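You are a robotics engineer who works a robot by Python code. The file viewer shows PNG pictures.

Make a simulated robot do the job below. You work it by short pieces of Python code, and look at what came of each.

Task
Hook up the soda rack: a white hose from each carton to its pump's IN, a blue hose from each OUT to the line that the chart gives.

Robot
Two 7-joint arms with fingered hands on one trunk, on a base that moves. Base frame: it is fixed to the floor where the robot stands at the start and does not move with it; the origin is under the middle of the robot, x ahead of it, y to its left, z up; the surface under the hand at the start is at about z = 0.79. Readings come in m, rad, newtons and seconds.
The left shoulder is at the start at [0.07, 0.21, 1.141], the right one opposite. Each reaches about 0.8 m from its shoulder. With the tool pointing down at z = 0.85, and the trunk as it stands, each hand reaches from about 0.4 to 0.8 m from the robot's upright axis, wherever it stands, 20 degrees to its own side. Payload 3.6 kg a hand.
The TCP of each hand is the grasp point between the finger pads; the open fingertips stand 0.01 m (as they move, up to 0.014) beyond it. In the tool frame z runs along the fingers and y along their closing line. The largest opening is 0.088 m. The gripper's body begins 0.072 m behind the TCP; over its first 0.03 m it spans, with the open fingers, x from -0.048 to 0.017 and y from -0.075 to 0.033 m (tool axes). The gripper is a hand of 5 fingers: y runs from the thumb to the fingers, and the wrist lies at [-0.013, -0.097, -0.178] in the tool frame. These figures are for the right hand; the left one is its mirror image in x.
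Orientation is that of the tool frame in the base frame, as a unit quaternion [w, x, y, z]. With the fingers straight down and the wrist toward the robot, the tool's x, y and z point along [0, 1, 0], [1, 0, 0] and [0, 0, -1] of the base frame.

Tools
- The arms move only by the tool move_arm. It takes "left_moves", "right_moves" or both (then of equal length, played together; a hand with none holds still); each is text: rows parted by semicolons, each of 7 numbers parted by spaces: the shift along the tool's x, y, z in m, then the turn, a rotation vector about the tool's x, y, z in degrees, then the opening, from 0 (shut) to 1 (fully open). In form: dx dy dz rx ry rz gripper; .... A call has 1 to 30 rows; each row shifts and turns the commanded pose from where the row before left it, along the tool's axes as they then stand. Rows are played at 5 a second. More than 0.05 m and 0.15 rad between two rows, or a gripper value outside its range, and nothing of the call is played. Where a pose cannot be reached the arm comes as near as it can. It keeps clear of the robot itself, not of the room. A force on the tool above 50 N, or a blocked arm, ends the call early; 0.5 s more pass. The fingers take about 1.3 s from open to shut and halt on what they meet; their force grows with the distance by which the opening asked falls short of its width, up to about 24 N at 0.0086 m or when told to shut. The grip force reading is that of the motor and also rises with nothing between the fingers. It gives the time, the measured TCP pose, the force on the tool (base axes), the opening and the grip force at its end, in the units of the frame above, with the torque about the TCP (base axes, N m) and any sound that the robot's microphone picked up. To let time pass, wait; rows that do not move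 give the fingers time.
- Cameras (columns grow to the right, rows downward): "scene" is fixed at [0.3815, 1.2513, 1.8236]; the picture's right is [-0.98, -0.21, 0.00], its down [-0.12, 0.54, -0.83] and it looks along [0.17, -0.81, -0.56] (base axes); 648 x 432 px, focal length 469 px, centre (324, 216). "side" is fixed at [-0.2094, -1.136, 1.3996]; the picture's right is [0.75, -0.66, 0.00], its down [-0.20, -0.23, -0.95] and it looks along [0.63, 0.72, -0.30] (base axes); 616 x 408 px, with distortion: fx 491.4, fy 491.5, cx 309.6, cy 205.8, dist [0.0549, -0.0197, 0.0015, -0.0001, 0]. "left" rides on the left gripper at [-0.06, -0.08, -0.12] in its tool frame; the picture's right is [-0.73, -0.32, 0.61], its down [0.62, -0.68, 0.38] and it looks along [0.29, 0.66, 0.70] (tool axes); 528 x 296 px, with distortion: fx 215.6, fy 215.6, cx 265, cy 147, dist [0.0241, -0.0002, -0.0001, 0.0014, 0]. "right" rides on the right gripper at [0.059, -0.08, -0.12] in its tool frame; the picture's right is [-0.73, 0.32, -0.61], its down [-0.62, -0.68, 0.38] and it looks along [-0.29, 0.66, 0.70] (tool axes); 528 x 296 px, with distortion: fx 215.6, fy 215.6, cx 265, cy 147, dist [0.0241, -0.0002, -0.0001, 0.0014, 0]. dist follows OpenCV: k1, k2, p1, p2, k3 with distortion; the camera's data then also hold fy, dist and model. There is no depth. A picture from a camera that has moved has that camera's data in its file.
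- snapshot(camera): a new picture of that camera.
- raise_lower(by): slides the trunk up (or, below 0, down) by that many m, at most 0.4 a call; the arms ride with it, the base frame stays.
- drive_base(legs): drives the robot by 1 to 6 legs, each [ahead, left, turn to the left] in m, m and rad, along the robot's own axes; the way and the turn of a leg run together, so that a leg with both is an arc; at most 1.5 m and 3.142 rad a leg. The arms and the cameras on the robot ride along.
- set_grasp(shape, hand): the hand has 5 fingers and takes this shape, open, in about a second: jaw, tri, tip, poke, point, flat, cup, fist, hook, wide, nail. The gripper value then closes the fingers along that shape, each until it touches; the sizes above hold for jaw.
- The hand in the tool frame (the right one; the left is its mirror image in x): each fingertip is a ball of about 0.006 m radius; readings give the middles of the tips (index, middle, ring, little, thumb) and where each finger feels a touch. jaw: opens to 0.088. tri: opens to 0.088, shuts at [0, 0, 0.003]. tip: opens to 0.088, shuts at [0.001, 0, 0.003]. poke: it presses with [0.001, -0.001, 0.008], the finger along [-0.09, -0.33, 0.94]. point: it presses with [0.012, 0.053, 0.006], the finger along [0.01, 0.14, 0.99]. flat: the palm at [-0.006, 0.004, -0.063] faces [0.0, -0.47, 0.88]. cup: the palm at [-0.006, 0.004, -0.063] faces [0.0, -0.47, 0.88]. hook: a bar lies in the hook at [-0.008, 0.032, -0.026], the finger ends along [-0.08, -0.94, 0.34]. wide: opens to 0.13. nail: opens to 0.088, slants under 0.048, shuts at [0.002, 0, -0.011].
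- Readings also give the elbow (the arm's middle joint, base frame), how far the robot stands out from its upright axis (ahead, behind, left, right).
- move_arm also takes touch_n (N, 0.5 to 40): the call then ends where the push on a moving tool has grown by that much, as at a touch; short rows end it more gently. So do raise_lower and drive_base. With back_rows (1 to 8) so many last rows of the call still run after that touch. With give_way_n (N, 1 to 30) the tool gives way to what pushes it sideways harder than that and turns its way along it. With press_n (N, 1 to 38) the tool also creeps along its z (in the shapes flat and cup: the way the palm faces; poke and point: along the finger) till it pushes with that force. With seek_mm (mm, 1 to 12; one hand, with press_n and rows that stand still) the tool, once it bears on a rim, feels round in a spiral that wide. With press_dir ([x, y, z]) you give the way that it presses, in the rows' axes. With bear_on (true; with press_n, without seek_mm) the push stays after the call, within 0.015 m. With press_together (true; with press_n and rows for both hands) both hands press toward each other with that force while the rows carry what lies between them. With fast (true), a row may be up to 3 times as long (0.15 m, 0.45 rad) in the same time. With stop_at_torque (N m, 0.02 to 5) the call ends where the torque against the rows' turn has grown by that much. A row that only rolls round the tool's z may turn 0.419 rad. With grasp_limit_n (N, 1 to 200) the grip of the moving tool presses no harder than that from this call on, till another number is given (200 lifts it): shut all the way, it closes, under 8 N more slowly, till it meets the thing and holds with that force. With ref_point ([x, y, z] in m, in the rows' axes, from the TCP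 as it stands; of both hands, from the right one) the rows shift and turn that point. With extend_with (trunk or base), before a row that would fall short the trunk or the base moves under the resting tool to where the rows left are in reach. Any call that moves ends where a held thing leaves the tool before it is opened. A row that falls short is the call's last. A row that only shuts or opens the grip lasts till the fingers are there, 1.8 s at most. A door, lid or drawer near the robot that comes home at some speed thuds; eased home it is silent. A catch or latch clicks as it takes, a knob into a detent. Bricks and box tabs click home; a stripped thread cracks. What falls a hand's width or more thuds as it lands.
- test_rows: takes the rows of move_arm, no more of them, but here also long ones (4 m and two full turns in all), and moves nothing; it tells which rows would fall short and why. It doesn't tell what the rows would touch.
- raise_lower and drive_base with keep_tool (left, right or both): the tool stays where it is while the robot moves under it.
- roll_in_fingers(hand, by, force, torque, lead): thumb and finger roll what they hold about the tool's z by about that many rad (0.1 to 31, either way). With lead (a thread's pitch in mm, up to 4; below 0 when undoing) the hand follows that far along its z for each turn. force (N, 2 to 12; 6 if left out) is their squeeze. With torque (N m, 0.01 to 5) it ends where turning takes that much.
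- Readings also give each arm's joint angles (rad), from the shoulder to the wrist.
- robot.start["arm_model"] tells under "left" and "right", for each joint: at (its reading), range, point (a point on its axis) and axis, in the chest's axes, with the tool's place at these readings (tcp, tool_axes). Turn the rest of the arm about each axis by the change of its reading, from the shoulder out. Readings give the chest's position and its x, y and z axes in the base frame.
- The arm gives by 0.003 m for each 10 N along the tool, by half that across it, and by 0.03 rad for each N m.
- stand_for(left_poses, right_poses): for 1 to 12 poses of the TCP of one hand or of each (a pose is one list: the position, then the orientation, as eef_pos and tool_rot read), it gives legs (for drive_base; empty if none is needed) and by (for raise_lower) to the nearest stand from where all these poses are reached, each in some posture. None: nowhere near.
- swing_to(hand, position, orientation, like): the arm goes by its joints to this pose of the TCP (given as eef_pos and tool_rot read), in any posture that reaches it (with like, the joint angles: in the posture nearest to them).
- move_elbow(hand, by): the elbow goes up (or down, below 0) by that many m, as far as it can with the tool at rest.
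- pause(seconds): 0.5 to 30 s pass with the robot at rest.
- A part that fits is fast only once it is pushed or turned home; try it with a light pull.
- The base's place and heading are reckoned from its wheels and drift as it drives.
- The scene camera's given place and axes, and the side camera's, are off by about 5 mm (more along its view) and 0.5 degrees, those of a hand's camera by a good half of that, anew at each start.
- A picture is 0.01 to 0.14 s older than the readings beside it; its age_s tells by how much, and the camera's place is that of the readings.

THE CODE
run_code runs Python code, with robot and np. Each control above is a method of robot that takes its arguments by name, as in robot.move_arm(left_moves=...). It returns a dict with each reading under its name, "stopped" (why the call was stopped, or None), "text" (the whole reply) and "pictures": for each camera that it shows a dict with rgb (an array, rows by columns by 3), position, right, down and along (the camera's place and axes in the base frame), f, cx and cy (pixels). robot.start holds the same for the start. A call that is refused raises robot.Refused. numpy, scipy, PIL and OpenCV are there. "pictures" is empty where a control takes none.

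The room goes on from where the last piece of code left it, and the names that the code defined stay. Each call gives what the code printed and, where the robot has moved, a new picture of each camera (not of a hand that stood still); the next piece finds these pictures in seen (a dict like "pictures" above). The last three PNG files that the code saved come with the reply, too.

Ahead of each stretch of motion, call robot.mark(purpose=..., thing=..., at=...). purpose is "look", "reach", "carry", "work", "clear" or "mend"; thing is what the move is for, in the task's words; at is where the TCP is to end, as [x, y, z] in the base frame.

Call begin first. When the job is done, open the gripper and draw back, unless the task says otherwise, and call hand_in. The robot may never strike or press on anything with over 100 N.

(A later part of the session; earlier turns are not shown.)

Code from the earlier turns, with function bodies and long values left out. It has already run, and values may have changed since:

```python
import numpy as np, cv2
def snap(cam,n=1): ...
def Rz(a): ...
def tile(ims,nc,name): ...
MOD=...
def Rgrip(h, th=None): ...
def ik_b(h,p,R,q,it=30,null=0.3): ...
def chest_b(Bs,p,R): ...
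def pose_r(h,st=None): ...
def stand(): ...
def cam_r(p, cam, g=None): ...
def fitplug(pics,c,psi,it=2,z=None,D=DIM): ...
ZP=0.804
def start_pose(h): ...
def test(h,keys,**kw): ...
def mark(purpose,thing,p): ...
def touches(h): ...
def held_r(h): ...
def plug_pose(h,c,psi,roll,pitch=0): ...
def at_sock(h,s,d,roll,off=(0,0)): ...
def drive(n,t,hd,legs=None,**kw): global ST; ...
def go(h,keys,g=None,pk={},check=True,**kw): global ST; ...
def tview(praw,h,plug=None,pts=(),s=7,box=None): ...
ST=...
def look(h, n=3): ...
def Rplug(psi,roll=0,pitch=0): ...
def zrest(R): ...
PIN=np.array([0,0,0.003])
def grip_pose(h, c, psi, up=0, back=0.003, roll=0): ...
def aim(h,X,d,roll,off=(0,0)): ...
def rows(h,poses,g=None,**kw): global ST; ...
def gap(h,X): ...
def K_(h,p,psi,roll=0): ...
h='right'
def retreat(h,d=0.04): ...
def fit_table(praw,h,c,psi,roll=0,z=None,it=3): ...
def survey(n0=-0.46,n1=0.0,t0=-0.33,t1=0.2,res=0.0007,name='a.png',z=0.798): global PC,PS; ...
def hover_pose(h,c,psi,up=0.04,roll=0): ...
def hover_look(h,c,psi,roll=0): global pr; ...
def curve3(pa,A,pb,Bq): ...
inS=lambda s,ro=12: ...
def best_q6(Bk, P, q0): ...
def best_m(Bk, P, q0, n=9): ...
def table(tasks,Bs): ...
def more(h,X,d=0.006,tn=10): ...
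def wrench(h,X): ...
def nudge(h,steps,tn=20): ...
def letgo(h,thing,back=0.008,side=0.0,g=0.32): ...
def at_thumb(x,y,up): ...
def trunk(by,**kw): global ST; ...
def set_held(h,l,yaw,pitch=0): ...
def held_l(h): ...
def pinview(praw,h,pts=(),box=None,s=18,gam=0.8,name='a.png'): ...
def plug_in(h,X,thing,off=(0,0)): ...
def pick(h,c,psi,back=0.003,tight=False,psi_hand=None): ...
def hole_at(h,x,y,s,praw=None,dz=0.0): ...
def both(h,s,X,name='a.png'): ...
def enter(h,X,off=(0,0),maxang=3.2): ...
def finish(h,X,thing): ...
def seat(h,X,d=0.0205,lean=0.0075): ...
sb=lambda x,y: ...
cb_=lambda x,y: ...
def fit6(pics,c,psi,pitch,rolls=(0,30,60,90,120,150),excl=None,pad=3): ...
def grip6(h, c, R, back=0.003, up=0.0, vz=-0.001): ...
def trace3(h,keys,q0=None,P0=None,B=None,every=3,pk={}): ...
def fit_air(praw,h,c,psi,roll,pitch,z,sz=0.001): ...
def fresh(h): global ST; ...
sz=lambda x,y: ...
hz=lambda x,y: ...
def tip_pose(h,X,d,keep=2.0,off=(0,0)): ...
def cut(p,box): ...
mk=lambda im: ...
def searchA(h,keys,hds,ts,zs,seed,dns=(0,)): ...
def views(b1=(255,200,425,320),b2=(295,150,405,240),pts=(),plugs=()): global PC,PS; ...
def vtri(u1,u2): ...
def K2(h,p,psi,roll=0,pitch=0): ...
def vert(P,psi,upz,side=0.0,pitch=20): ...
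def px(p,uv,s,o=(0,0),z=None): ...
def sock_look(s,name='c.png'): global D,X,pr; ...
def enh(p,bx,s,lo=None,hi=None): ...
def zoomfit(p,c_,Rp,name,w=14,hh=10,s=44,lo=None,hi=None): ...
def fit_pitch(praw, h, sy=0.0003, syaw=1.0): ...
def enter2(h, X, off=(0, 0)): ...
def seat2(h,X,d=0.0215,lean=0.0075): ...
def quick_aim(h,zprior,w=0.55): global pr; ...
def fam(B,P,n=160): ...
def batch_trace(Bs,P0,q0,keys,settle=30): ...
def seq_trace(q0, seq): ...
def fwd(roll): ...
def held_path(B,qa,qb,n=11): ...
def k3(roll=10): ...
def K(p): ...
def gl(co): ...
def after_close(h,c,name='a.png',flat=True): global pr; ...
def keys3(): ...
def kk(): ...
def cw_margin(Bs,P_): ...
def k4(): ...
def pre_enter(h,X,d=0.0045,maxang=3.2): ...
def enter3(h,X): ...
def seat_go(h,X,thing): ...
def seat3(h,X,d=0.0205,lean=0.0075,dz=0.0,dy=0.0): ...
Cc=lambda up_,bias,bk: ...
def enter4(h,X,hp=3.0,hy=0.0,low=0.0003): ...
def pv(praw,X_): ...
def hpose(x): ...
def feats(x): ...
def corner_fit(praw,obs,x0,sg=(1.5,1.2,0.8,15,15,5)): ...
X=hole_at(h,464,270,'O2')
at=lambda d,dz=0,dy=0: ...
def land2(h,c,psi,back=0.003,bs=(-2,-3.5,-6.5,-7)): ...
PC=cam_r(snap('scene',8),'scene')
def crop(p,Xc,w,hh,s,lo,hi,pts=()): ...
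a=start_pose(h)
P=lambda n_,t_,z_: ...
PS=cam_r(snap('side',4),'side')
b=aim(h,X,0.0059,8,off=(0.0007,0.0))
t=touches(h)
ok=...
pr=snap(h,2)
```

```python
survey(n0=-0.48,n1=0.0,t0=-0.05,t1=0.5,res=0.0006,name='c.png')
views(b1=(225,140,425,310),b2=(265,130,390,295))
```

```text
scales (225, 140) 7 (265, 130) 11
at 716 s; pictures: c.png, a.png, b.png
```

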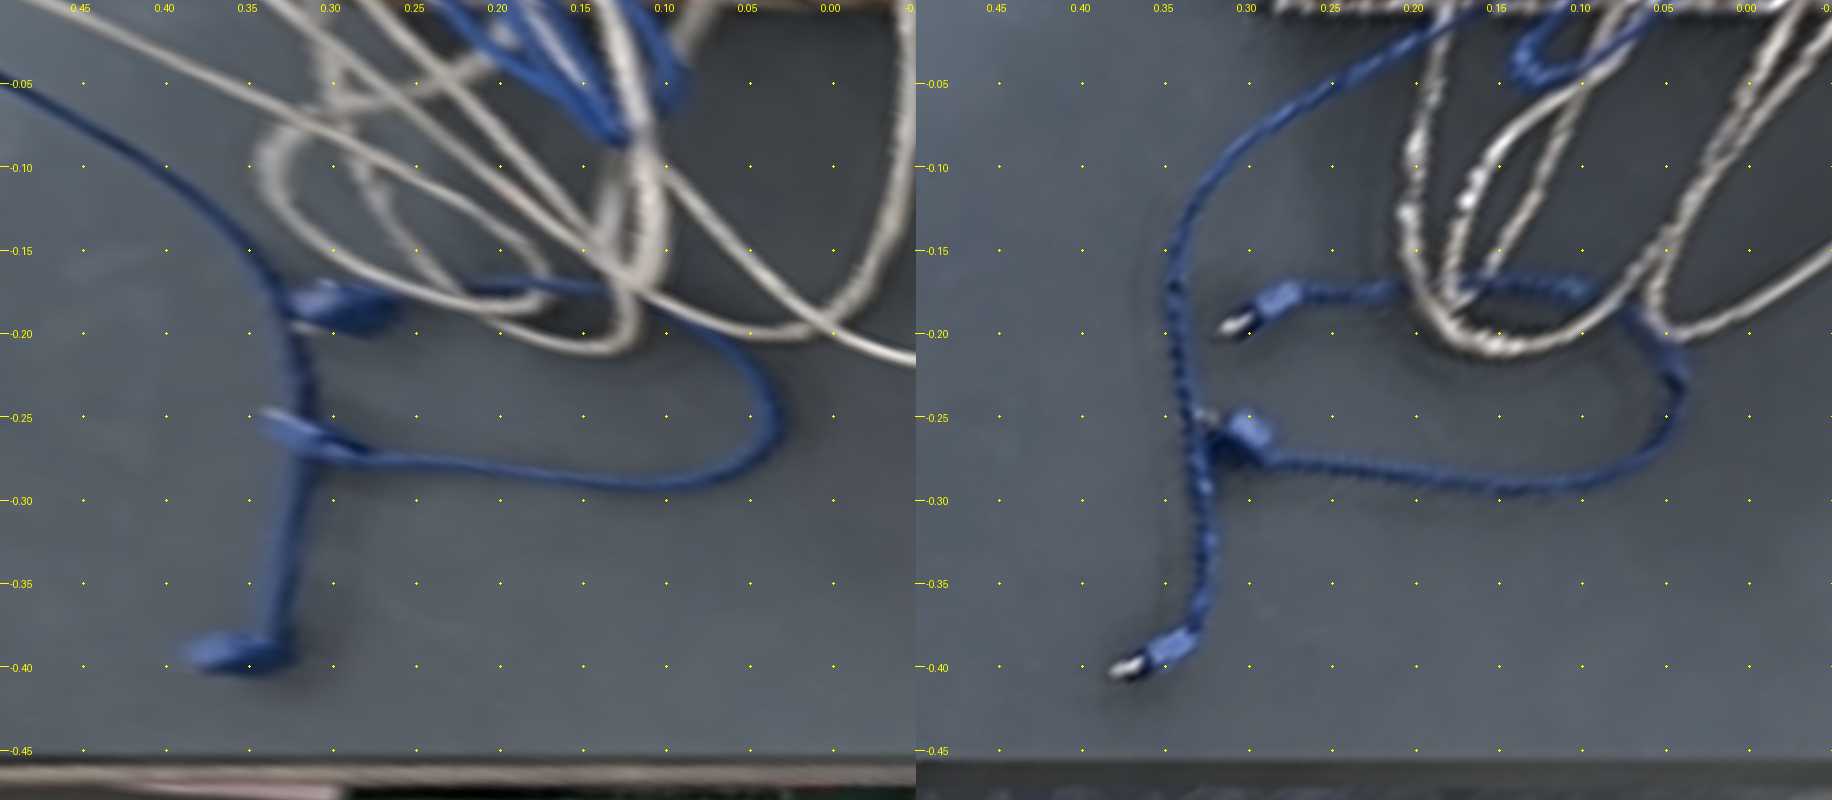

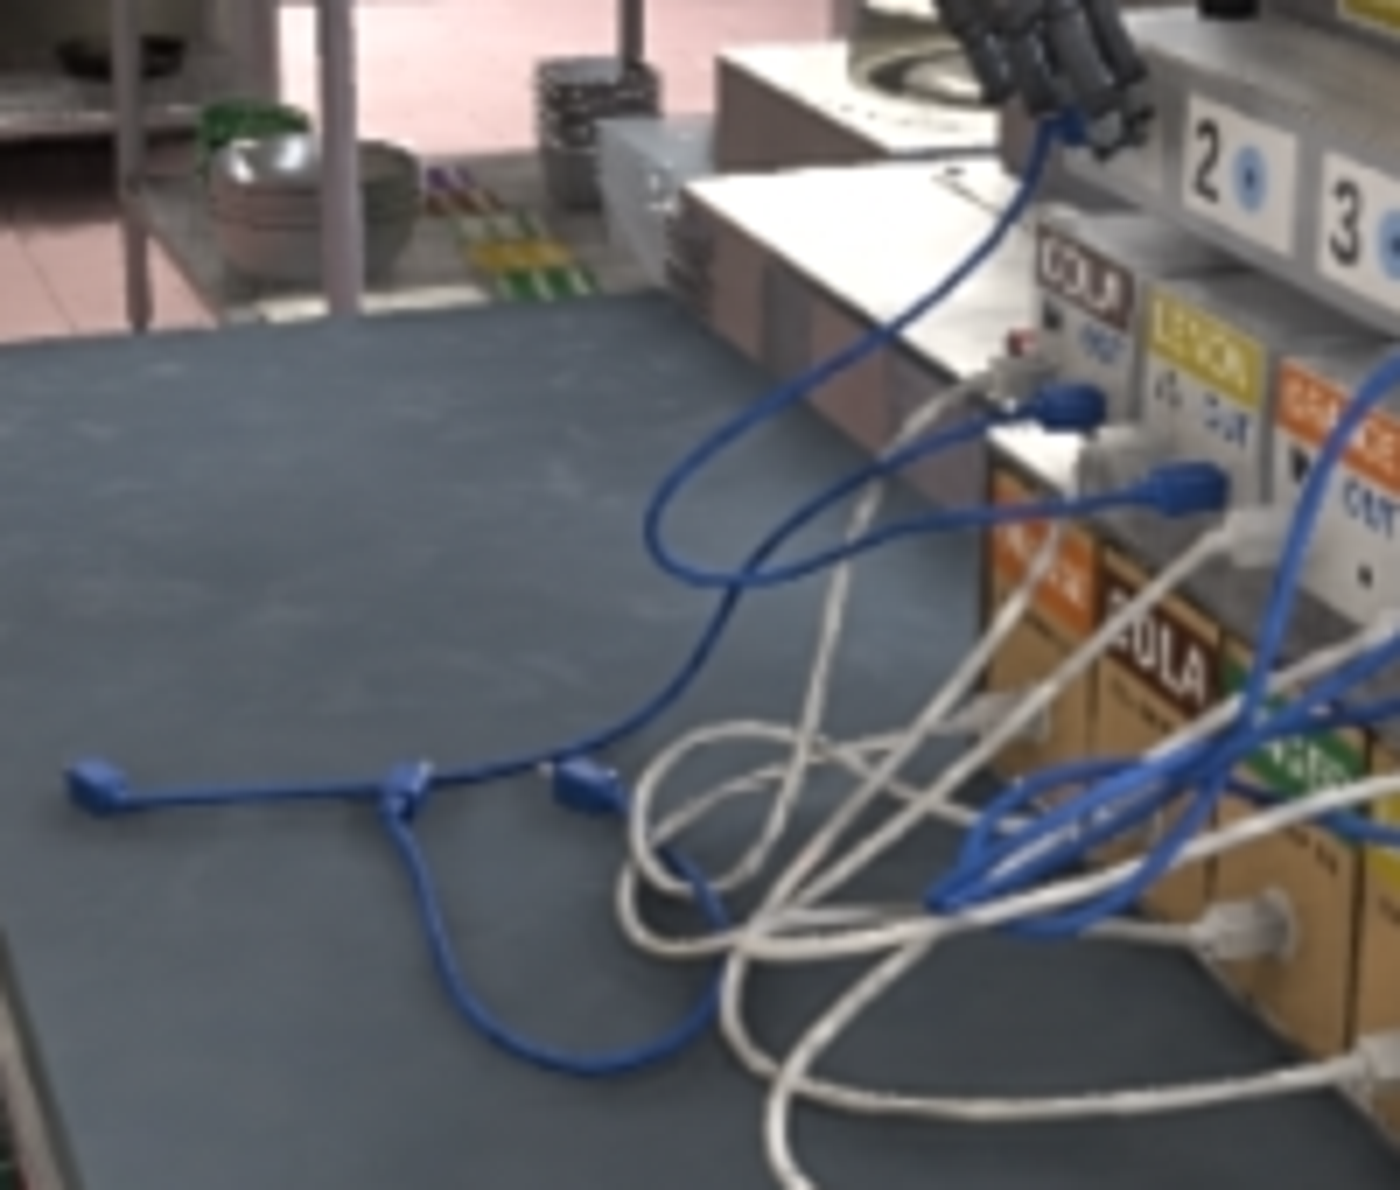

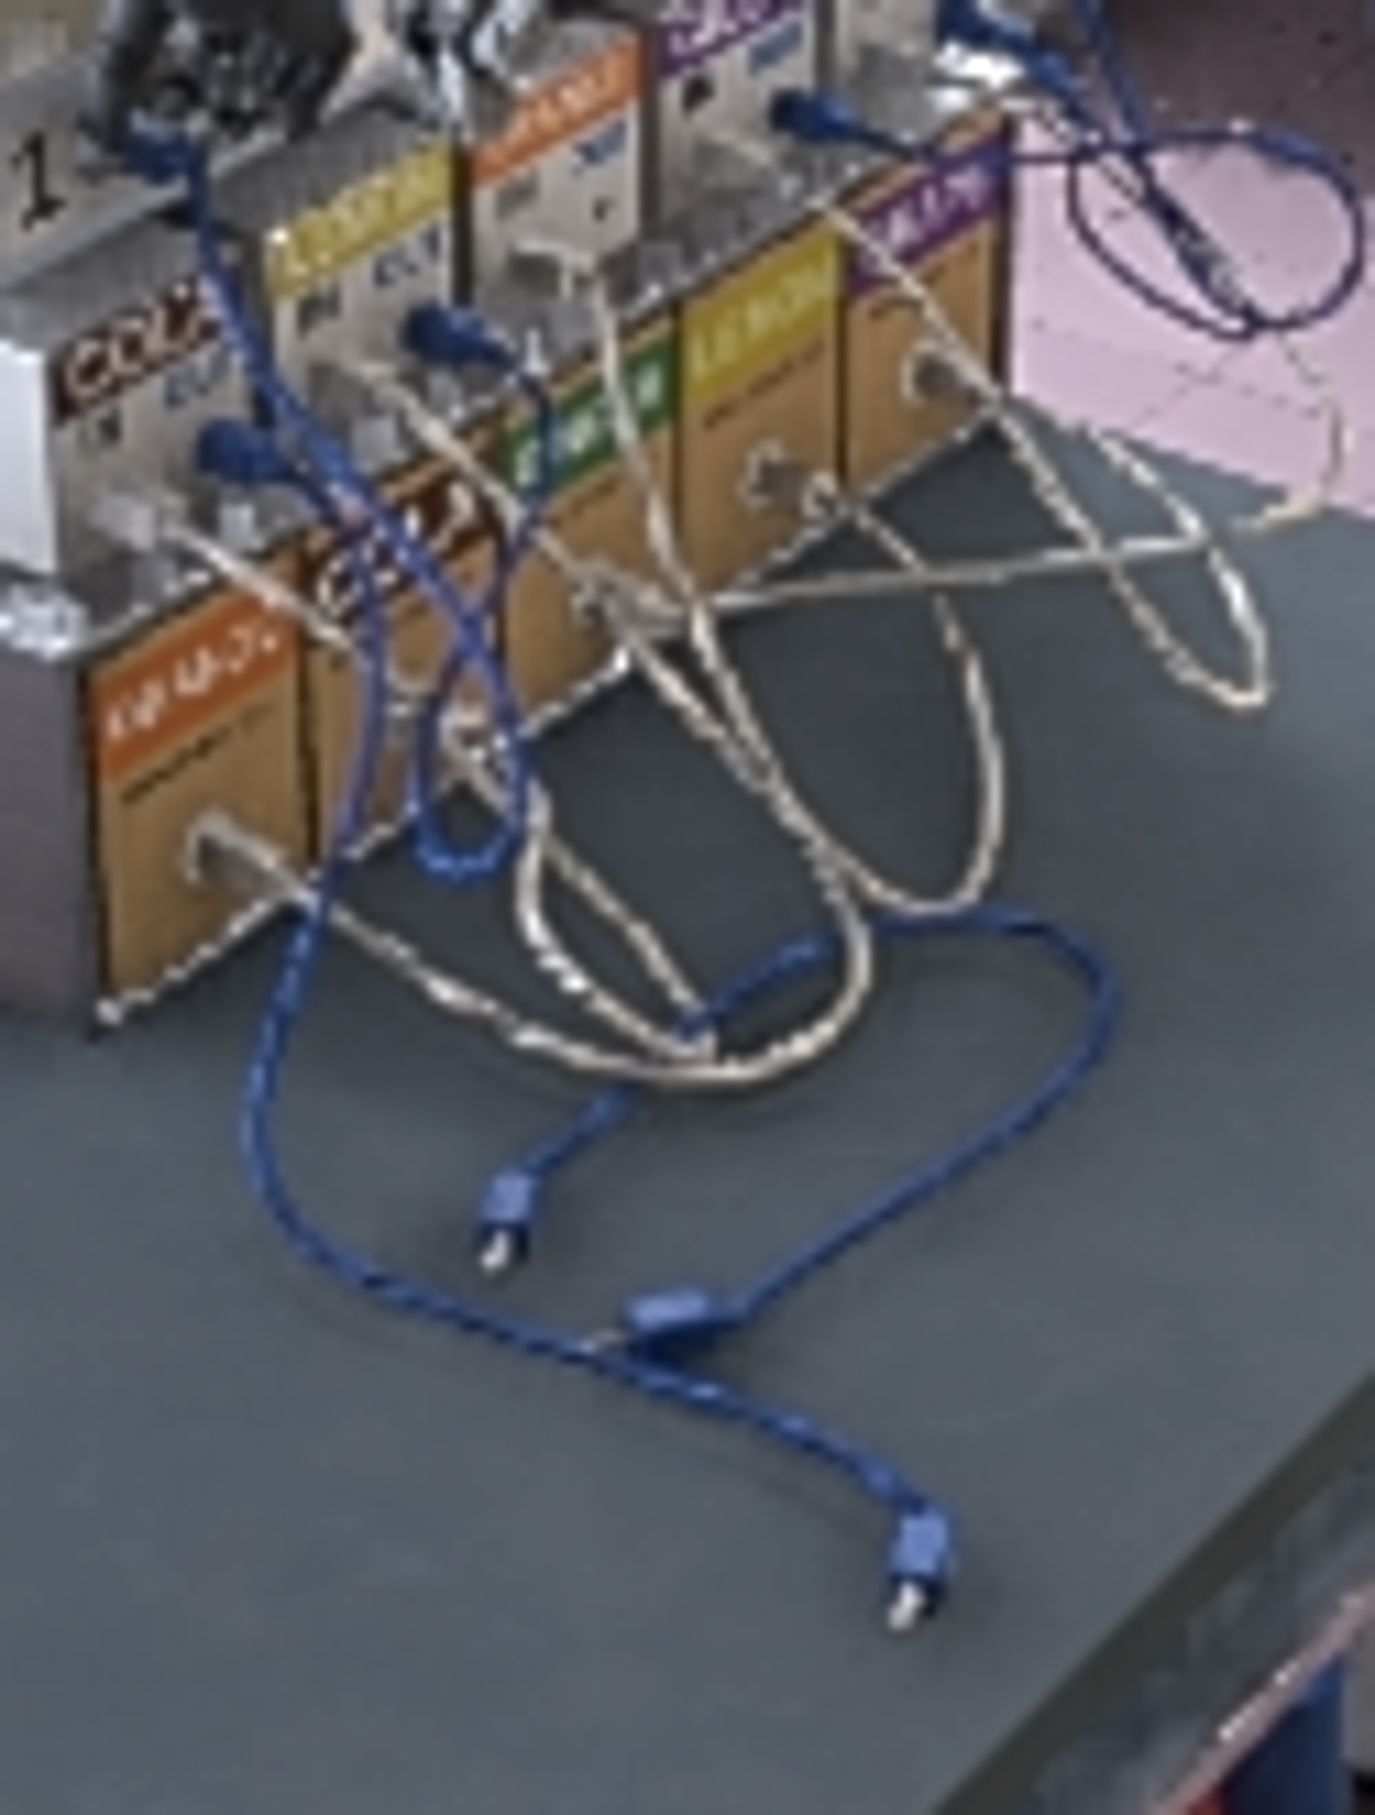

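```python
c,psi,e=fitplug([PS,PC],[-0.26,0.305],52); print(c,psi,e)
zoomfit(PC,c,Rz(np.radians(psi)),'a.png',w=16,hh=12,s=36); zoomfit(PS,c,Rz(np.radians(psi)),'b.png',w=20,hh=10,s=36)
print(stand(), pose_r('left')[0], ST['stands out'] if 'stands out' in ST else [l for l in ST['text'].split('\n') if 'stands out' in l or 'trunk' in l]); print(MOD[h]['rng'])
```

```text
[-0.263   0.3073  0.7982] 57.327369784548836 12.295482446933947
[-0.7754  0.3506  0.965   1.2979] [-0.5703  0.7062  1.4702] [0.472, 0.267, 0.366, 0.75]
[[-1.1519  2.9671]
 [-0.4014  2.5656]
 [-2.5656  2.5656]
 [ 0.0349  2.5133]
 [-2.8623  2.8623]
 [-1.4137  1.4137]
 [-3.002   3.002 ]]
at 716 s; pictures: a.png, b.png
```

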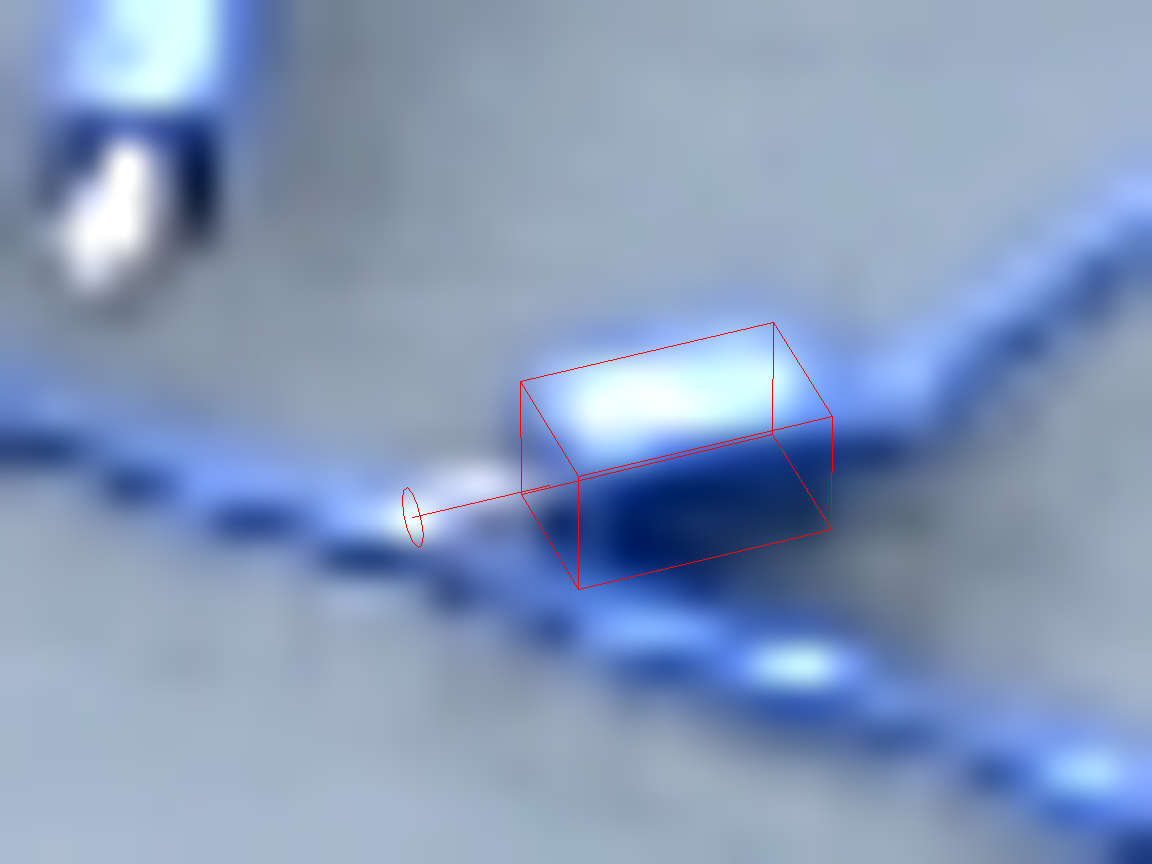

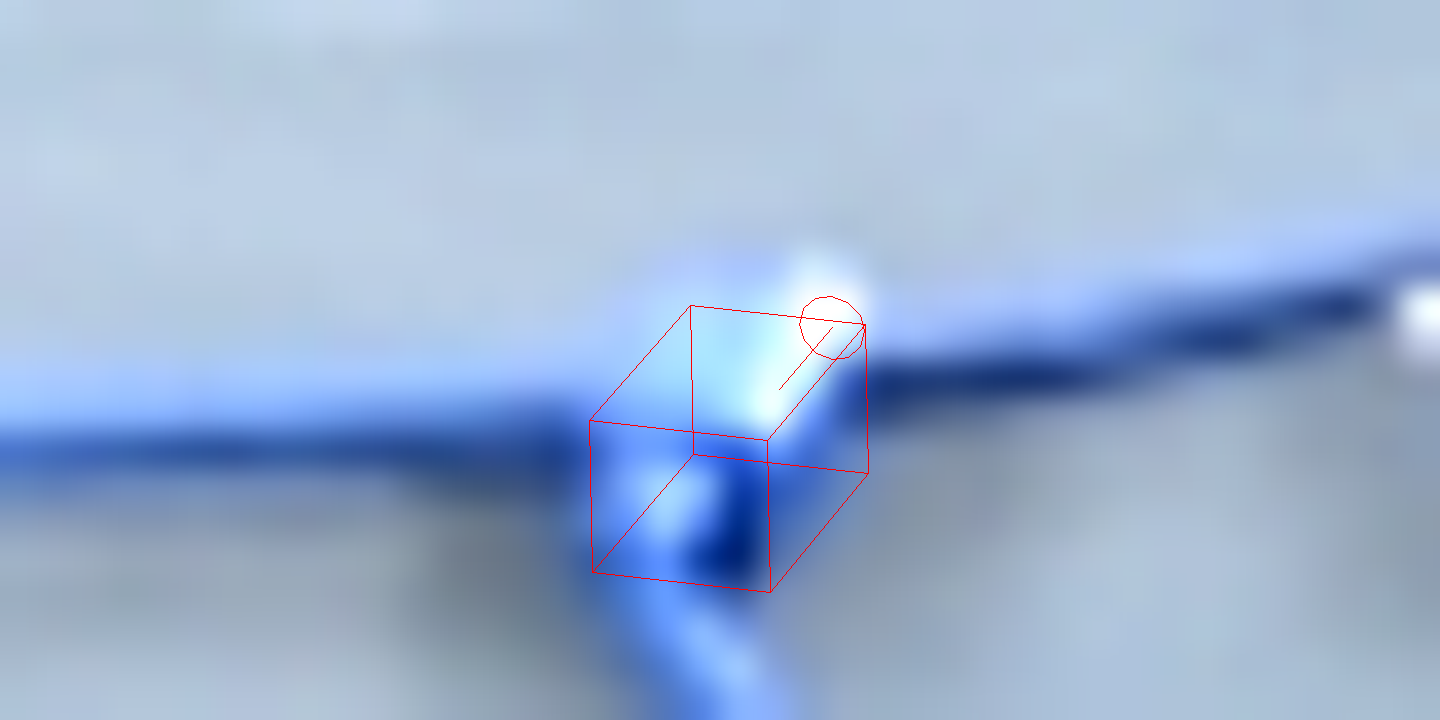

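```python
c=np.array([-0.263,0.307,ZP]); psi=54.
set_held(h,[3,0.3,-0.9],0,0)
Bs=np.array([[n,t,hd,z] for n in (-0.78,-0.82,-0.86) for t in (0.05,0.10,0.15,0.2,0.25,0.3,0.35) for hd in (0.9,1.05,1.2,1.35) for z in (1.15,1.22,1.298)])
q0=[-0.2,1.6,-0.9,1.5,-1.7,0.7,-0.7]
def from_sock(Bs,pose_keys):
    return batch_trace(Bs,K_(h,[-0.15,0.12,0.95],0,0),q0,pose_keys)
mm,s6,jump,qs,qe=from_sock(Bs,[K_(h,[-0.26,0.28,0.86],45),grip_pose(h,c,psi)])
pc,Rc_=chest_b(Bs,*at_sock(h,'O3',0.0,8)); q3,m3,_=ik_b(h,pc,Rc_,np.tile(q0,(len(Bs),1)),it=35,null=0.15)
sc=np.minimum(mm,m3)
for i in np.argsort(-np.minimum(sc,np.minimum(np.abs(qe[:,5]),np.abs(q3[:,5]))-0.15))[:25]: print(Bs[i],'pick m',mm[i].round(2),'s6',s6[i].round(2),'jump',jump[i].round(2),qe[i].round(2),'| O3 m',m3[i].round(2),'q6',q3[i,5].round(2))
```

```text
[-0.86  0.1   1.35  1.15] pick m 0.26 s6 0.98 jump 0.18 [-0.8   2.   -0.21  2.07 -2.48  1.15  0.24] | O3 m 0.51 q6 0.8
[-0.86  0.15  1.35  1.15] pick m 0.23 s6 0.87 jump 0.16 [-0.43  1.88 -0.61  2.15 -2.63  1.17  0.21] | O3 m 0.55 q6 0.77
[-0.86  0.15  1.2   1.15] pick m 0.22 s6 1.03 jump 0.2 [-0.93  2.09 -0.09  2.1  -2.53  1.14  0.26] | O3 m 0.53 q6 0.84
[-0.82  0.1   1.35  1.15] pick m 0.2 s6 1.04 jump 0.21 [-0.91  2.1  -0.15  2.17 -2.47  1.2   0.41] | O3 m 0.37 q6 0.69
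[-0.86  0.2   1.2   1.15] pick m 0.17 s6 0.95 jump 0.15 [-0.56  1.86 -0.43  2.18 -2.69  1.21  0.12] | O3 m 0.57 q6 0.8
[-0.86  0.05  1.35  1.15] pick m 0.16 s6 1.04 jump 0.18 [-0.99  2.17 -0.04  1.96 -2.32  1.07  0.27] | O3 m 0.5 q6 0.86
[-0.82  0.15  1.2   1.15] pick m 0.15 s6 1.08 jump 0.21 [-1.01  2.19 -0.05  2.21 -2.52  1.21  0.42] | O3 m 0.39 q6 0.74
[-0.86  0.2   1.05  1.15] pick m 0.14 s6 1.06 jump 0.2 [-1.01  2.17 -0.    2.12 -2.58  1.14  0.25] | O3 m 0.5 q6 0.91
[-0.86  0.25  1.05  1.15] pick m 0.12 s6 0.99 jump 0.17 [-0.73  1.86 -0.22  2.18 -2.74  1.21  0.05] | O3 m 0.48 q6 0.88
[-0.82  0.05  1.35  1.15] pick m 0.12 s6 1.09 jump 0.18 [-1.03  2.25 -0.    2.06 -2.3   1.13  0.4 ] | O3 m 0.36 q6 0.77
[-0.82  0.15  1.35  1.15] pick m 0.12 s6 0.93 jump 0.15 [-0.58  1.88 -0.48  2.26 -2.64  1.29  0.31] | O3 m 0.4 q6 0.64
[-0.78  0.1   1.35  1.15] pick m 0.12 s6 1.08 jump 0.21 [-1.03  2.23 -0.07  2.27 -2.43  1.25  0.58] | O3 m 0.26 q6 0.61
[-0.82  0.25  1.05  1.15] pick m 0.1 s6 1.03 jump 0.22 [-0.89  1.95 -0.14  2.3  -2.76  1.31  0.22] | O3 m 0.47 q6 0.74
[-0.86  0.1   1.2   1.15] pick m 0.1 s6 1.08 jump 0.17 [-1.06  2.26  0.05  2.   -2.37  1.09  0.28] | O3 m 0.51 q6 0.91
[-0.82  0.2   1.2   1.15] pick m 0.09 s6 0.99 jump 0.19 [-0.74  1.9  -0.29  2.29 -2.71  1.32  0.25] | O3 m 0.42 q6 0.68
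[-0.86  0.2   1.35  1.15] pick m 0.09 s6 0.7 jump 0.21 [-0.17  1.9  -0.99  2.21 -2.77  1.12  0.29] | O3 m 0.47 q6 0.77
[-0.82  0.2   1.05  1.15] pick m 0.09 s6 1.1 jump 0.2 [-1.07  2.26  0.02  2.23 -2.58  1.22  0.4 ] | O3 m 0.44 q6 0.8
[-0.86  0.25  0.9   1.15] pick m 0.09 s6 1.07 jump 0.19 [-1.07  2.23  0.07  2.12 -2.63  1.12  0.21] | O3 m 0.42 q6 1.0
[-0.86  0.3   0.9   1.15] pick m 0.08 s6 1.01 jump 0.21 [-0.89  1.94 -0.06  2.17 -2.78  1.16  0.03] | O3 m 0.29 q6 0.97
[-0.78  0.05  1.35  1.15] pick m 0.07 s6 1.14 jump 0.17 [-1.08  2.34  0.05  2.15 -2.27  1.19  0.52] | O3 m 0.25 q6 0.71
[-0.82  0.2   1.35  1.15] pick m 0.06 s6 0.75 jump 0.19 [-0.23  1.87 -0.94  2.32 -2.8   1.26  0.35] | O3 m 0.43 q6 0.62
[-0.82  0.1   1.2   1.15] pick m 0.06 s6 1.12 jump 0.17 [-1.09  2.33  0.08  2.1  -2.36  1.16  0.4 ] | O3 m 0.38 q6 0.82
[-0.86  0.15  1.35  1.22] pick m 0.06 s6 0.86 jump 0.2 [-0.56  1.51 -0.4   1.97 -2.8   1.27  0.  ] | O3 m 0.57 q6 0.67
[-0.78  0.15  1.2   1.15] pick m 0.06 s6 1.11 jump 0.2 [-1.09  2.32 -0.    2.3  -2.49  1.27  0.59] | O3 m 0.28 q6 0.66
[-0.82  0.3   0.9   1.15] pick m 0.05 s6 1.05 jump 0.24 [-0.97  2.01 -0.05  2.29 -2.81  1.27  0.18] | O3 m 0.55 q6 0.83
at 716 s; pictures: none, as the robot has not moved
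```

```python
Bs=np.array([[n,t,hd,z] for n in (-0.82,-0.86,-0.90,-0.94) for t in (0.0,0.05,0.10,0.15,0.2,0.25) for hd in (0.9,1.05,1.2,1.35) for z in (1.10,1.15,1.2)])
mm,s6,jump,qs,qe=from_sock(Bs,[K_(h,[-0.26,0.28,0.86],45),grip_pose(h,c,psi)])
pc,Rc_=chest_b(Bs,*at_sock(h,'O3',0.0,8)); q3,m3,_=ik_b(h,pc,Rc_,np.tile(q0,(len(Bs),1)),it=35,null=0.15)
best={}
for nm,far in {'a':plug_pose(h,[-0.55,-0.42,0.95],-90,0),'b':plug_pose(h,[-0.55,-0.42,0.95],-50,0),'c':plug_pose(h,[-0.50,-0.42,1.03],-70,0)}.items():
    m2,s2,j2,_,q2=batch_trace(Bs,K_(h,[-0.28,0.15,0.88],10),q0,[plug_pose(h,[-0.36,-0.15,0.9],-35,0),far]); best[nm]=(m2,s2,q2)
sc=np.minimum(np.minimum(mm,m3),np.max([best[k][0] for k in best],0))
for i in np.argsort(-sc)[:20]: print(Bs[i],'pick m',mm[i].round(2),qe[i].round(1),'| O3 m',m3[i].round(2),'q6',q3[i,5].round(2),'| drag',[(float(best[k][0][i].round(2)),float(best[k][1][i].round(2))) for k in best])
```

```text
[-0.86  0.15  1.35  1.2 ] pick m 0.12 [-0.6  1.6 -0.4  2.  -2.7  1.2  0.1] | O3 m 0.59 q6 0.69 | drag [(0.15, 0.02), (-3.25, 0.04), (-0.44, 0.05)]
[-0.9   0.1   1.2   1.15] pick m 0.11 [-1.   2.2  0.   1.9 -2.4  1.   0.2] | O3 m 0.26 q6 1.07 | drag [(-0.28, 0.54), (-0.98, 0.02), (0.1, 0.51)]
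[-0.86  0.2   1.05  1.15] pick m 0.14 [-1.   2.2 -0.   2.1 -2.6  1.1  0.3] | O3 m 0.5 q6 0.91 | drag [(-0.23, 0.38), (-1.52, 0.04), (0.09, 0.33)]
[-0.86  0.25  0.9   1.15] pick m 0.09 [-1.1  2.2  0.1  2.1 -2.6  1.1  0.2] | O3 m 0.42 q6 1.0 | drag [(0.01, 0.51), (-0.74, 0.05), (0.18, 0.46)]
[-0.86  0.25  0.9   1.1 ] pick m 0.23 [-0.8  2.2 -0.   2.2 -2.5  1.1  0.1] | O3 m 0.38 q6 1.03 | drag [(0.08, 0.69), (0.06, 0.23), (0.03, 0.66)]
[-0.86  0.15  1.35  1.15] pick m 0.23 [-0.4  1.9 -0.6  2.2 -2.6  1.2  0.2] | O3 m 0.55 q6 0.77 | drag [(0.07, 0.06), (-3.2, 0.03), (0.01, 0.1)]
[-0.9   0.15  1.05  1.1 ] pick m 0.21 [-0.9  2.2  0.   2.  -2.3  1.   0. ] | O3 m 0.06 q6 1.16 | drag [(0.06, 0.76), (0.02, 0.22), (-0.14, 0.72)]
[-0.86  0.25  1.05  1.1 ] pick m 0.16 [-0.4  2.  -0.5  2.3 -2.6  1.2  0. ] | O3 m 0.45 q6 0.95 | drag [(-0.04, 0.47), (-0.37, 0.11), (0.06, 0.44)]
[-0.9   0.15  1.05  1.15] pick m 0.05 [-1.1  2.3  0.1  1.9 -2.4  1.   0.1] | O3 m 0.14 q6 1.08 | drag [(0.07, 0.62), (-0.04, 0.02), (0.12, 0.59)]
[-0.86  0.25  1.05  1.15] pick m 0.12 [-0.7  1.9 -0.2  2.2 -2.7  1.2  0. ] | O3 m 0.48 q6 0.88 | drag [(-0.27, 0.28), (-2.49, 0.01), (0.05, 0.23)]
[-0.9   0.    1.35  1.15] pick m 0.05 [-1.1  2.2  0.1  1.7 -2.2  0.9  0.1] | O3 m 0.26 q6 1.11 | drag [(-0.38, 0.55), (-0.83, 0.18), (0.06, 0.53)]
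[-0.86  0.15  1.05  1.15] pick m 0.05 [-1.1  2.3  0.1  2.  -2.4  1.1  0.3] | O3 m 0.45 q6 0.97 | drag [(0.01, 0.47), (-0.55, 0.08), (0.1, 0.43)]
[-0.86  0.2   0.9   1.1 ] pick m 0.19 [-0.9  2.3  0.1  2.1 -2.4  1.1  0.1] | O3 m 0.35 q6 1.06 | drag [(0.04, 0.75), (0.0, 0.12), (-0.26, 0.7)]
[-0.82  0.25  0.9   1.15] pick m 0.05 [-1.1  2.3  0.1  2.2 -2.6  1.2  0.4] | O3 m 0.51 q6 0.89 | drag [(-0.11, 0.29), (-1.08, 0.03), (0.04, 0.19)]
[-0.86  0.2   1.2   1.15] pick m 0.17 [-0.6  1.9 -0.4  2.2 -2.7  1.2  0.1] | O3 m 0.57 q6 0.8 | drag [(-0.43, 0.13), (-2.83, 0.02), (0.04, 0.14)]
[-0.86  0.1   1.2   1.15] pick m 0.1 [-1.1  2.3  0.   2.  -2.4  1.1  0.3] | O3 m 0.51 q6 0.91 | drag [(-0.48, 0.37), (-1.27, 0.14), (0.04, 0.33)]
[-0.9   0.15  1.2   1.1 ] pick m 0.22 [-0.6  2.1 -0.3  2.1 -2.4  1.1  0. ] | O3 m 0.07 q6 1.12 | drag [(-0.16, 0.61), (-0.63, 0.19), (0.03, 0.58)]
[-0.9   0.1   1.05  1.1 ] pick m 0.15 [-1.   2.3  0.2  1.9 -2.2  1.  -0. ] | O3 m 0.15 q6 1.18 | drag [(0.02, 0.81), (-0.18, 0.13), (-0.52, 0.73)]
[-0.9   0.15  1.2   1.15] pick m 0.27 [-0.9  2.  -0.1  2.  -2.5  1.1  0.1] | O3 m 0.15 q6 1.05 | drag [(-0.4, 0.46), (-2.01, 0.02), (0.02, 0.43)]
[-0.82  0.25  1.05  1.15] pick m 0.1 [-0.9  2.  -0.1  2.3 -2.8  1.3  0.2] | O3 m 0.47 q6 0.74 | drag [(0.01, 0.03), (-2.48, 0.01), (0.01, 0.08)]
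at 716 s; pictures: none, as the robot has not moved
```

```python
print([l for l in ST['text'].split('\n') if 'trunk' in l or 'chest' in l])
Bs=np.array([[n,t,hd,z] for n in (-0.83,-0.86,-0.88) for t in (0.18,0.21,0.24,0.27) for hd in (0.85,0.95,1.05,1.15) for z in (1.06,1.09,1.12)])
mm,s6,jump,qs,qe=from_sock(Bs,[K_(h,[-0.26,0.28,0.86],45),grip_pose(h,c,psi)])
pc,Rc_=chest_b(Bs,*at_sock(h,'O3',0.0,8)); q3,m3,_=ik_b(h,pc,Rc_,np.tile(q0,(len(Bs),1)),it=35,null=0.15)
best={}
for nm,far in {'a':plug_pose(h,[-0.55,-0.38,0.93],-90,0),'b':plug_pose(h,[-0.72,-0.32,0.93],-110,0),'c':plug_pose(h,[-0.68,-0.34,0.98],-90,0)}.items():
    m2,s2,j2,_,q2=batch_trace(Bs,K_(h,[-0.28,0.15,0.88],10),q0,[plug_pose(h,[-0.38,-0.15,0.9],-50,0),far]); best[nm]=(m2,s2,q2)
B13=Bs.copy(); B13[:,3]=1.28
m4,_=cw_margin(B13,grip_pose(h,np.array([-0.39,0.35,ZP]),112))
pc,Rc_=chest_b(B13,*at_sock(h,'L3',0.0,8)); q5,m5,_=ik_b(h,pc,Rc_,np.tile(q0,(len(Bs),1)),it=35,null=0.15)
sc=np.minimum(np.minimum(mm,m3),np.max([best[k][0] for k in best],0))
for i in np.argsort(-sc)[:24]: print(Bs[i],'pick m',mm[i].round(2),qe[i].round(1),'| O3',m3[i].round(2),q3[i,5].round(2),'| drag',[(float(best[k][0][i].round(2)),float(best[k][1][i].round(2))) for k in best],'| B4',m4[i].round(2),'L3',m5[i].round(2),q5[i,5].round(2))
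```

```text
['trunk travel left (down, up): [-0.834, 0.106]', 'chest position: [0.2227, 0.2276, 1.2979]', 'chest axes: [[0.8713, 0.4908, -0.0018], [-0.4908, 0.8713, 0.0017], [0.0024, -0.0006, 1.0]]']
[-0.88  0.21  0.95  1.12] pick m 0.21 [-0.9  2.2  0.1  2.1 -2.5  1.1  0.1] | O3 0.31 1.06 | drag [(0.16, 0.76), (-0.35, 0.6), (0.05, 0.52)] | B4 0.06 L3 -0.28 1.04
[-0.86  0.27  0.85  1.12] pick m 0.23 [-0.9  2.2  0.   2.2 -2.6  1.1  0.1] | O3 0.37 1.03 | drag [(0.16, 0.76), (-0.21, 0.63), (0.08, 0.55)] | B4 0.17 L3 0.06 0.99
[-0.86  0.24  0.85  1.12] pick m 0.15 [-1.   2.3  0.1  2.1 -2.5  1.1  0.1] | O3 0.36 1.05 | drag [(0.16, 0.78), (0.01, 0.61), (0.04, 0.53)] | B4 0.07 L3 0.11 1.01
[-0.88  0.18  0.95  1.12] pick m 0.14 [-1.   2.3  0.1  2.  -2.4  1.1  0.1] | O3 0.33 1.08 | drag [(0.14, 0.77), (-0.07, 0.58), (0.01, 0.49)] | B4 -0.06 L3 -0.09 1.05
[-0.86  0.21  0.95  1.12] pick m 0.2 [-1.   2.3  0.1  2.1 -2.5  1.1  0.2] | O3 0.41 1.0 | drag [(0.14, 0.71), (-0.56, 0.54), (-0.04, 0.46)] | B4 0.07 L3 0.38 1.04
[-0.86  0.18  0.95  1.12] pick m 0.13 [-1.   2.3  0.1  2.1 -2.4  1.1  0.2] | O3 0.38 1.03 | drag [(0.12, 0.72), (-0.37, 0.52), (0.0, 0.43)] | B4 -0.04 L3 0.34 1.06
[-0.88  0.24  0.95  1.12] pick m 0.27 [-0.9  2.1 -0.   2.1 -2.6  1.1  0.1] | O3 0.21 1.05 | drag [(0.12, 0.74), (-0.49, 0.62), (0.0, 0.54)] | B4 0.16 L3 -0.61 1.03
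[-0.86  0.27  0.85  1.09] pick m 0.22 [-0.8  2.2 -0.   2.2 -2.5  1.1  0. ] | O3 0.34 1.06 | drag [(0.1, 0.84), (-0.07, 0.69), (-0.08, 0.6)] | B4 0.17 L3 0.06 0.99
[-0.88  0.21  0.85  1.12] pick m 0.1 [-1.1  2.4  0.2  2.  -2.4  1.1  0.1] | O3 0.15 1.09 | drag [(0.17, 0.83), (0.09, 0.65), (0.0, 0.56)] | B4 0.0 L3 -0.93 1.06
[-0.86  0.21  0.85  1.12] pick m 0.1 [-1.1  2.4  0.2  2.1 -2.4  1.1  0.1] | O3 0.34 1.07 | drag [(0.14, 0.79), (0.06, 0.6), (0.0, 0.5)] | B4 0.0 L3 0.12 1.03
[-0.88  0.24  0.95  1.09] pick m 0.23 [-0.7  2.1 -0.1  2.2 -2.5  1.1 -0. ] | O3 0.15 1.1 | drag [(0.1, 0.82), (-0.39, 0.67), (0.0, 0.59)] | B4 0.16 L3 -0.61 1.03
[-0.86  0.24  0.95  1.12] pick m 0.25 [-0.9  2.2 -0.   2.2 -2.6  1.1  0.1] | O3 0.43 0.98 | drag [(0.09, 0.69), (-0.61, 0.55), (-0.23, 0.48)] | B4 0.17 L3 0.37 1.02
[-0.88  0.18  1.05  1.12] pick m 0.25 [-0.9  2.2 -0.   2.1 -2.5  1.1  0.1] | O3 0.39 1.03 | drag [(0.09, 0.7), (-0.84, 0.54), (-0.39, 0.46)] | B4 0.06 L3 0.23 1.05
[-0.88  0.24  0.85  1.12] pick m 0.16 [-1.   2.3  0.1  2.1 -2.5  1.1  0.1] | O3 0.09 1.08 | drag [(0.19, 0.82), (0.06, 0.67), (0.05, 0.59)] | B4 0.07 L3 -1.14 1.05
[-0.88  0.21  0.85  1.09] pick m 0.18 [-0.9  2.3  0.2  2.1 -2.4  1.1  0. ] | O3 0.17 1.14 | drag [(0.08, 0.91), (-0.06, 0.7), (-0.44, 0.58)] | B4 0.0 L3 -0.93 1.06
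[-0.86  0.24  0.85  1.09] pick m 0.2 [-0.9  2.3  0.1  2.2 -2.5  1.1  0.1] | O3 0.34 1.07 | drag [(0.08, 0.85), (0.0, 0.67), (-0.3, 0.56)] | B4 0.07 L3 0.11 1.01
[-0.88  0.21  0.95  1.09] pick m 0.21 [-0.8  2.2  0.   2.1 -2.4  1.1  0. ] | O3 0.27 1.1 | drag [(0.07, 0.83), (-0.24, 0.65), (-0.23, 0.55)] | B4 0.06 L3 -0.28 1.04
[-0.86  0.27  0.95  1.09] pick m 0.17 [-0.5  2.  -0.3  2.3 -2.6  1.2 -0. ] | O3 0.37 1.01 | drag [(0.07, 0.75), (-0.47, 0.63), (-0.27, 0.56)] | B4 0.27 L3 0.28 0.99
[-0.86  0.24  0.95  1.09] pick m 0.21 [-0.7  2.1 -0.1  2.2 -2.5  1.1  0.1] | O3 0.39 1.02 | drag [(0.06, 0.77), (-0.53, 0.61), (-0.2, 0.52)] | B4 0.17 L3 0.37 1.02
[-0.83  0.21  0.85  1.12] pick m 0.09 [-1.1  2.4  0.2  2.2 -2.4  1.2  0.2] | O3 0.39 1.03 | drag [(0.06, 0.7), (-0.15, 0.5), (-0.06, 0.4)] | B4 0.02 L3 0.36 1.05
[-0.86  0.18  1.05  1.12] pick m 0.23 [-0.9  2.2 -0.   2.1 -2.5  1.1  0.2] | O3 0.45 0.96 | drag [(0.06, 0.64), (-1.0, 0.48), (-0.62, 0.39)] | B4 0.07 L3 0.42 1.0
[-0.88  0.18  0.85  1.09] pick m 0.15 [-1.   2.4  0.3  2.  -2.3  1.1 -0. ] | O3 0.2 1.16 | drag [(0.06, 0.92), (-0.23, 0.67), (-0.72, 0.53)] | B4 -0.19 L3 -0.82 1.07
[-0.83  0.24  0.85  1.12] pick m 0.14 [-1.   2.3  0.1  2.2 -2.5  1.2  0.2] | O3 0.42 0.99 | drag [(0.06, 0.69), (-0.36, 0.52), (0.03, 0.43)] | B4 0.1 L3 0.39 1.03
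[-0.83  0.27  0.85  1.12] pick m 0.16 [-1.   2.2  0.   2.3 -2.6  1.2  0.2] | O3 0.46 0.95 | drag [(0.06, 0.67), (-0.44, 0.53), (0.0, 0.46)] | B4 0.19 L3 0.42 1.0
at 716 s; pictures: none, as the robot has not moved
```

```python
keys=[retreat(h),K_(h,[-0.10,0.28,1.16],10,4),K_(h,[-0.197,0.426,1.108],40,0)]
q=trace3(h,keys,every=0); print(q.round(2))
mark('reach','front plug of the last loose blue hose',hover_pose(h,c,psi,0.045)[0])
if go(h,keys,g=0.3):
    drive(-0.855,0.255,0.93); trunk(1.12-stand()[3])
```

```text
min margin 0.17 min |q6| 1.01 9 rows
[-0.39  2.36 -0.1   2.34 -2.    1.22  0.04]
go 9 rows; off mm [ 1.  -3.2  1.5] deg [ 0.41  0.11 -0.01]
right p [-0.197   0.422   1.1122] F [0.2 1.1 0.1] w 0.0264 gf 0.1 q [-0.35  2.33 -0.11  2.38 -2.    1.26  0.04] t 719.5
drove [[-0.124, 0.009, -0.035]] stand [-0.852  0.252  0.926  1.299] None
right p [-0.2774  0.3043  0.9347] F [ 0.4 -0.   0. ] w 0.0264 gf 0.0 q [-0.36  2.34 -0.1   2.38 -2.    1.26  0.04] t 724.3
[-0.852  0.252  0.926  1.119]
at 724 s; pictures: scene, right, left, side
```

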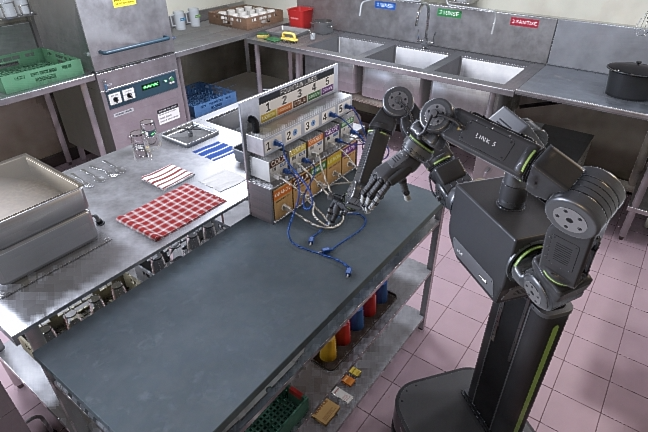

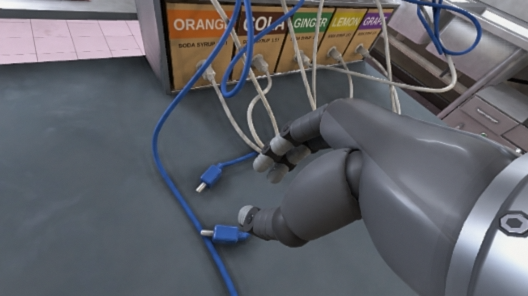

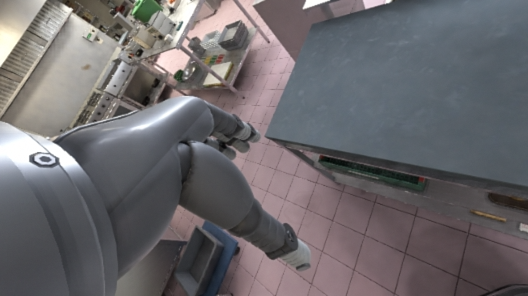

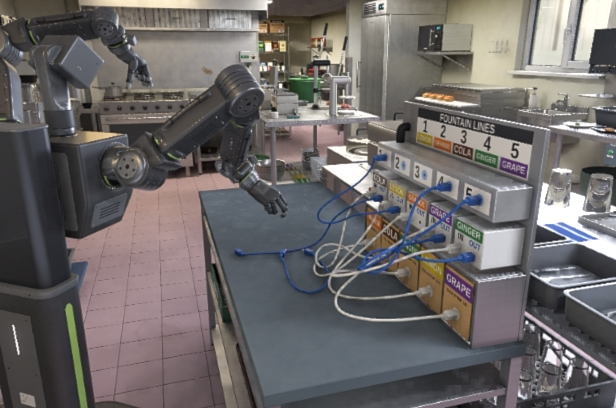

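```python
pr=look(h,3); c1,psi1=fit_table(pr,h,c,psi,0); print(c1,psi1)
HP=hover_pose(h,c,53,0.045); q=trace3(h,[HP,grip_pose(h,c,53)]); print(test(h,[HP,grip_pose(h,c,53)]))
if go(h,[HP]): c,psi=hover_look(h,c1,psi1)
```

```text
table fit shift mm [ 1.9  2.1 -0.2] psi 56.7 e 13.5
[-0.2611  0.3091  0.798 ] 56.68815061757637
   0.19 [-0.28  0.31  0.85] [-0.68  2.25 -0.09  2.33 -2.43  1.18  0.14]
   0.26 [-0.27  0.3   0.8 ] [-0.88  2.18 -0.04  2.22 -2.58  1.16  0.17]
  min margin 0.15 min |q6| 1.16 5 rows
every row is in reach
go 2 rows; off mm [-0.8 -1.2 -0.6] deg [ 0.19  0.07 -0.16]
right p [-0.2814  0.3138  0.8453] F [0.  0.2 0. ] w 0.0264 gf 0.0 q [-0.68  2.22 -0.09  2.34 -2.47  1.2   0.12] t 725.3
table fit shift mm [-1.  -0.6  0. ] psi 56.2 e 16.0
[-0.2622  0.3085  0.798 ] 56.2 [ 19.4  19.4 -20.1]
at 725 s; pictures: scene, right, side, a.png
```

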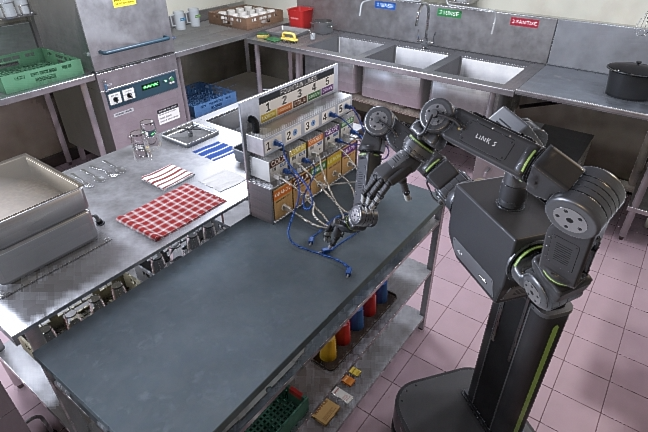

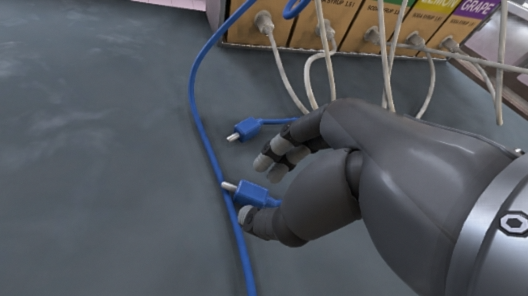

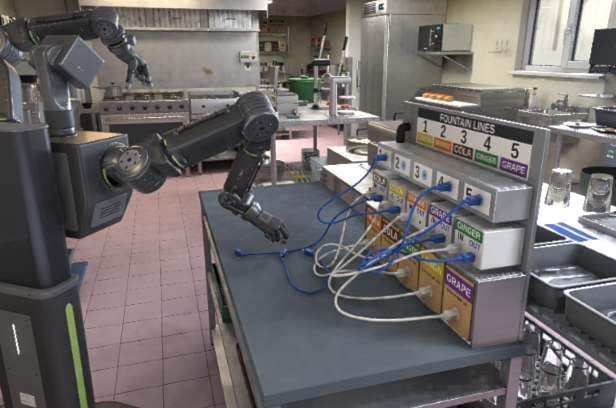

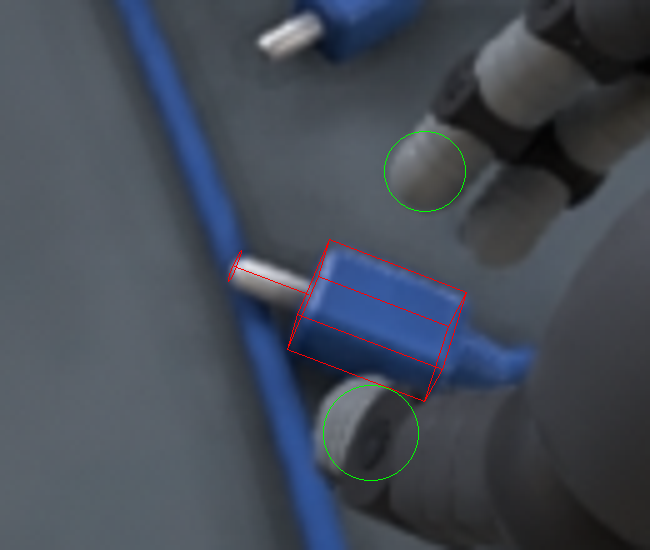

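```python
mark('reach','front plug of the last loose blue hose',grip_pose(h,c,psi)[0])
ok=land2(h,c,55,back=0.0033,bs=(-1,-2,-2,-2))
c0,psi0=c.copy(),psi
c,psi=hover_look(h,c,psi); pt,R=pose_r(h); l=Rgrip(h)@(R.T@(c-pt)-PIN); print(ok,'plug in grip axes',l.round(4))
tile([tview(pr,h,(R.T@(cc-pt),R.T@Rplug(ps,0)),s=6) for cc,ps in ((c0,psi0),(c,psi))],2,'a.png')
```

```text
right p [-0.2635  0.3035  0.8037] F [-0.5 -0.5  0. ] w 0.0267 gf 0.0 q [-0.83  2.16 -0.08  2.23 -2.62  1.14  0.14] t 728.7
  EXTRA: ["stopped in row 15 (right hand): the force on the tool changed by as much as was asked; the commanded pose now lies on the row's line, as far along as the tool got"]
   tips z [0.0122 0.0066 0.011 ]
table fit shift mm [-0.3 -0.1  0. ] psi 55.4 e 18.5
[-0.2625  0.3084  0.798 ] 55.4 [ 19.4  18.7 -20.1]
True plug in grip axes [ 0.0035  0.0024 -0.0025]
at 729 s; pictures: scene, right, side, a.png
```

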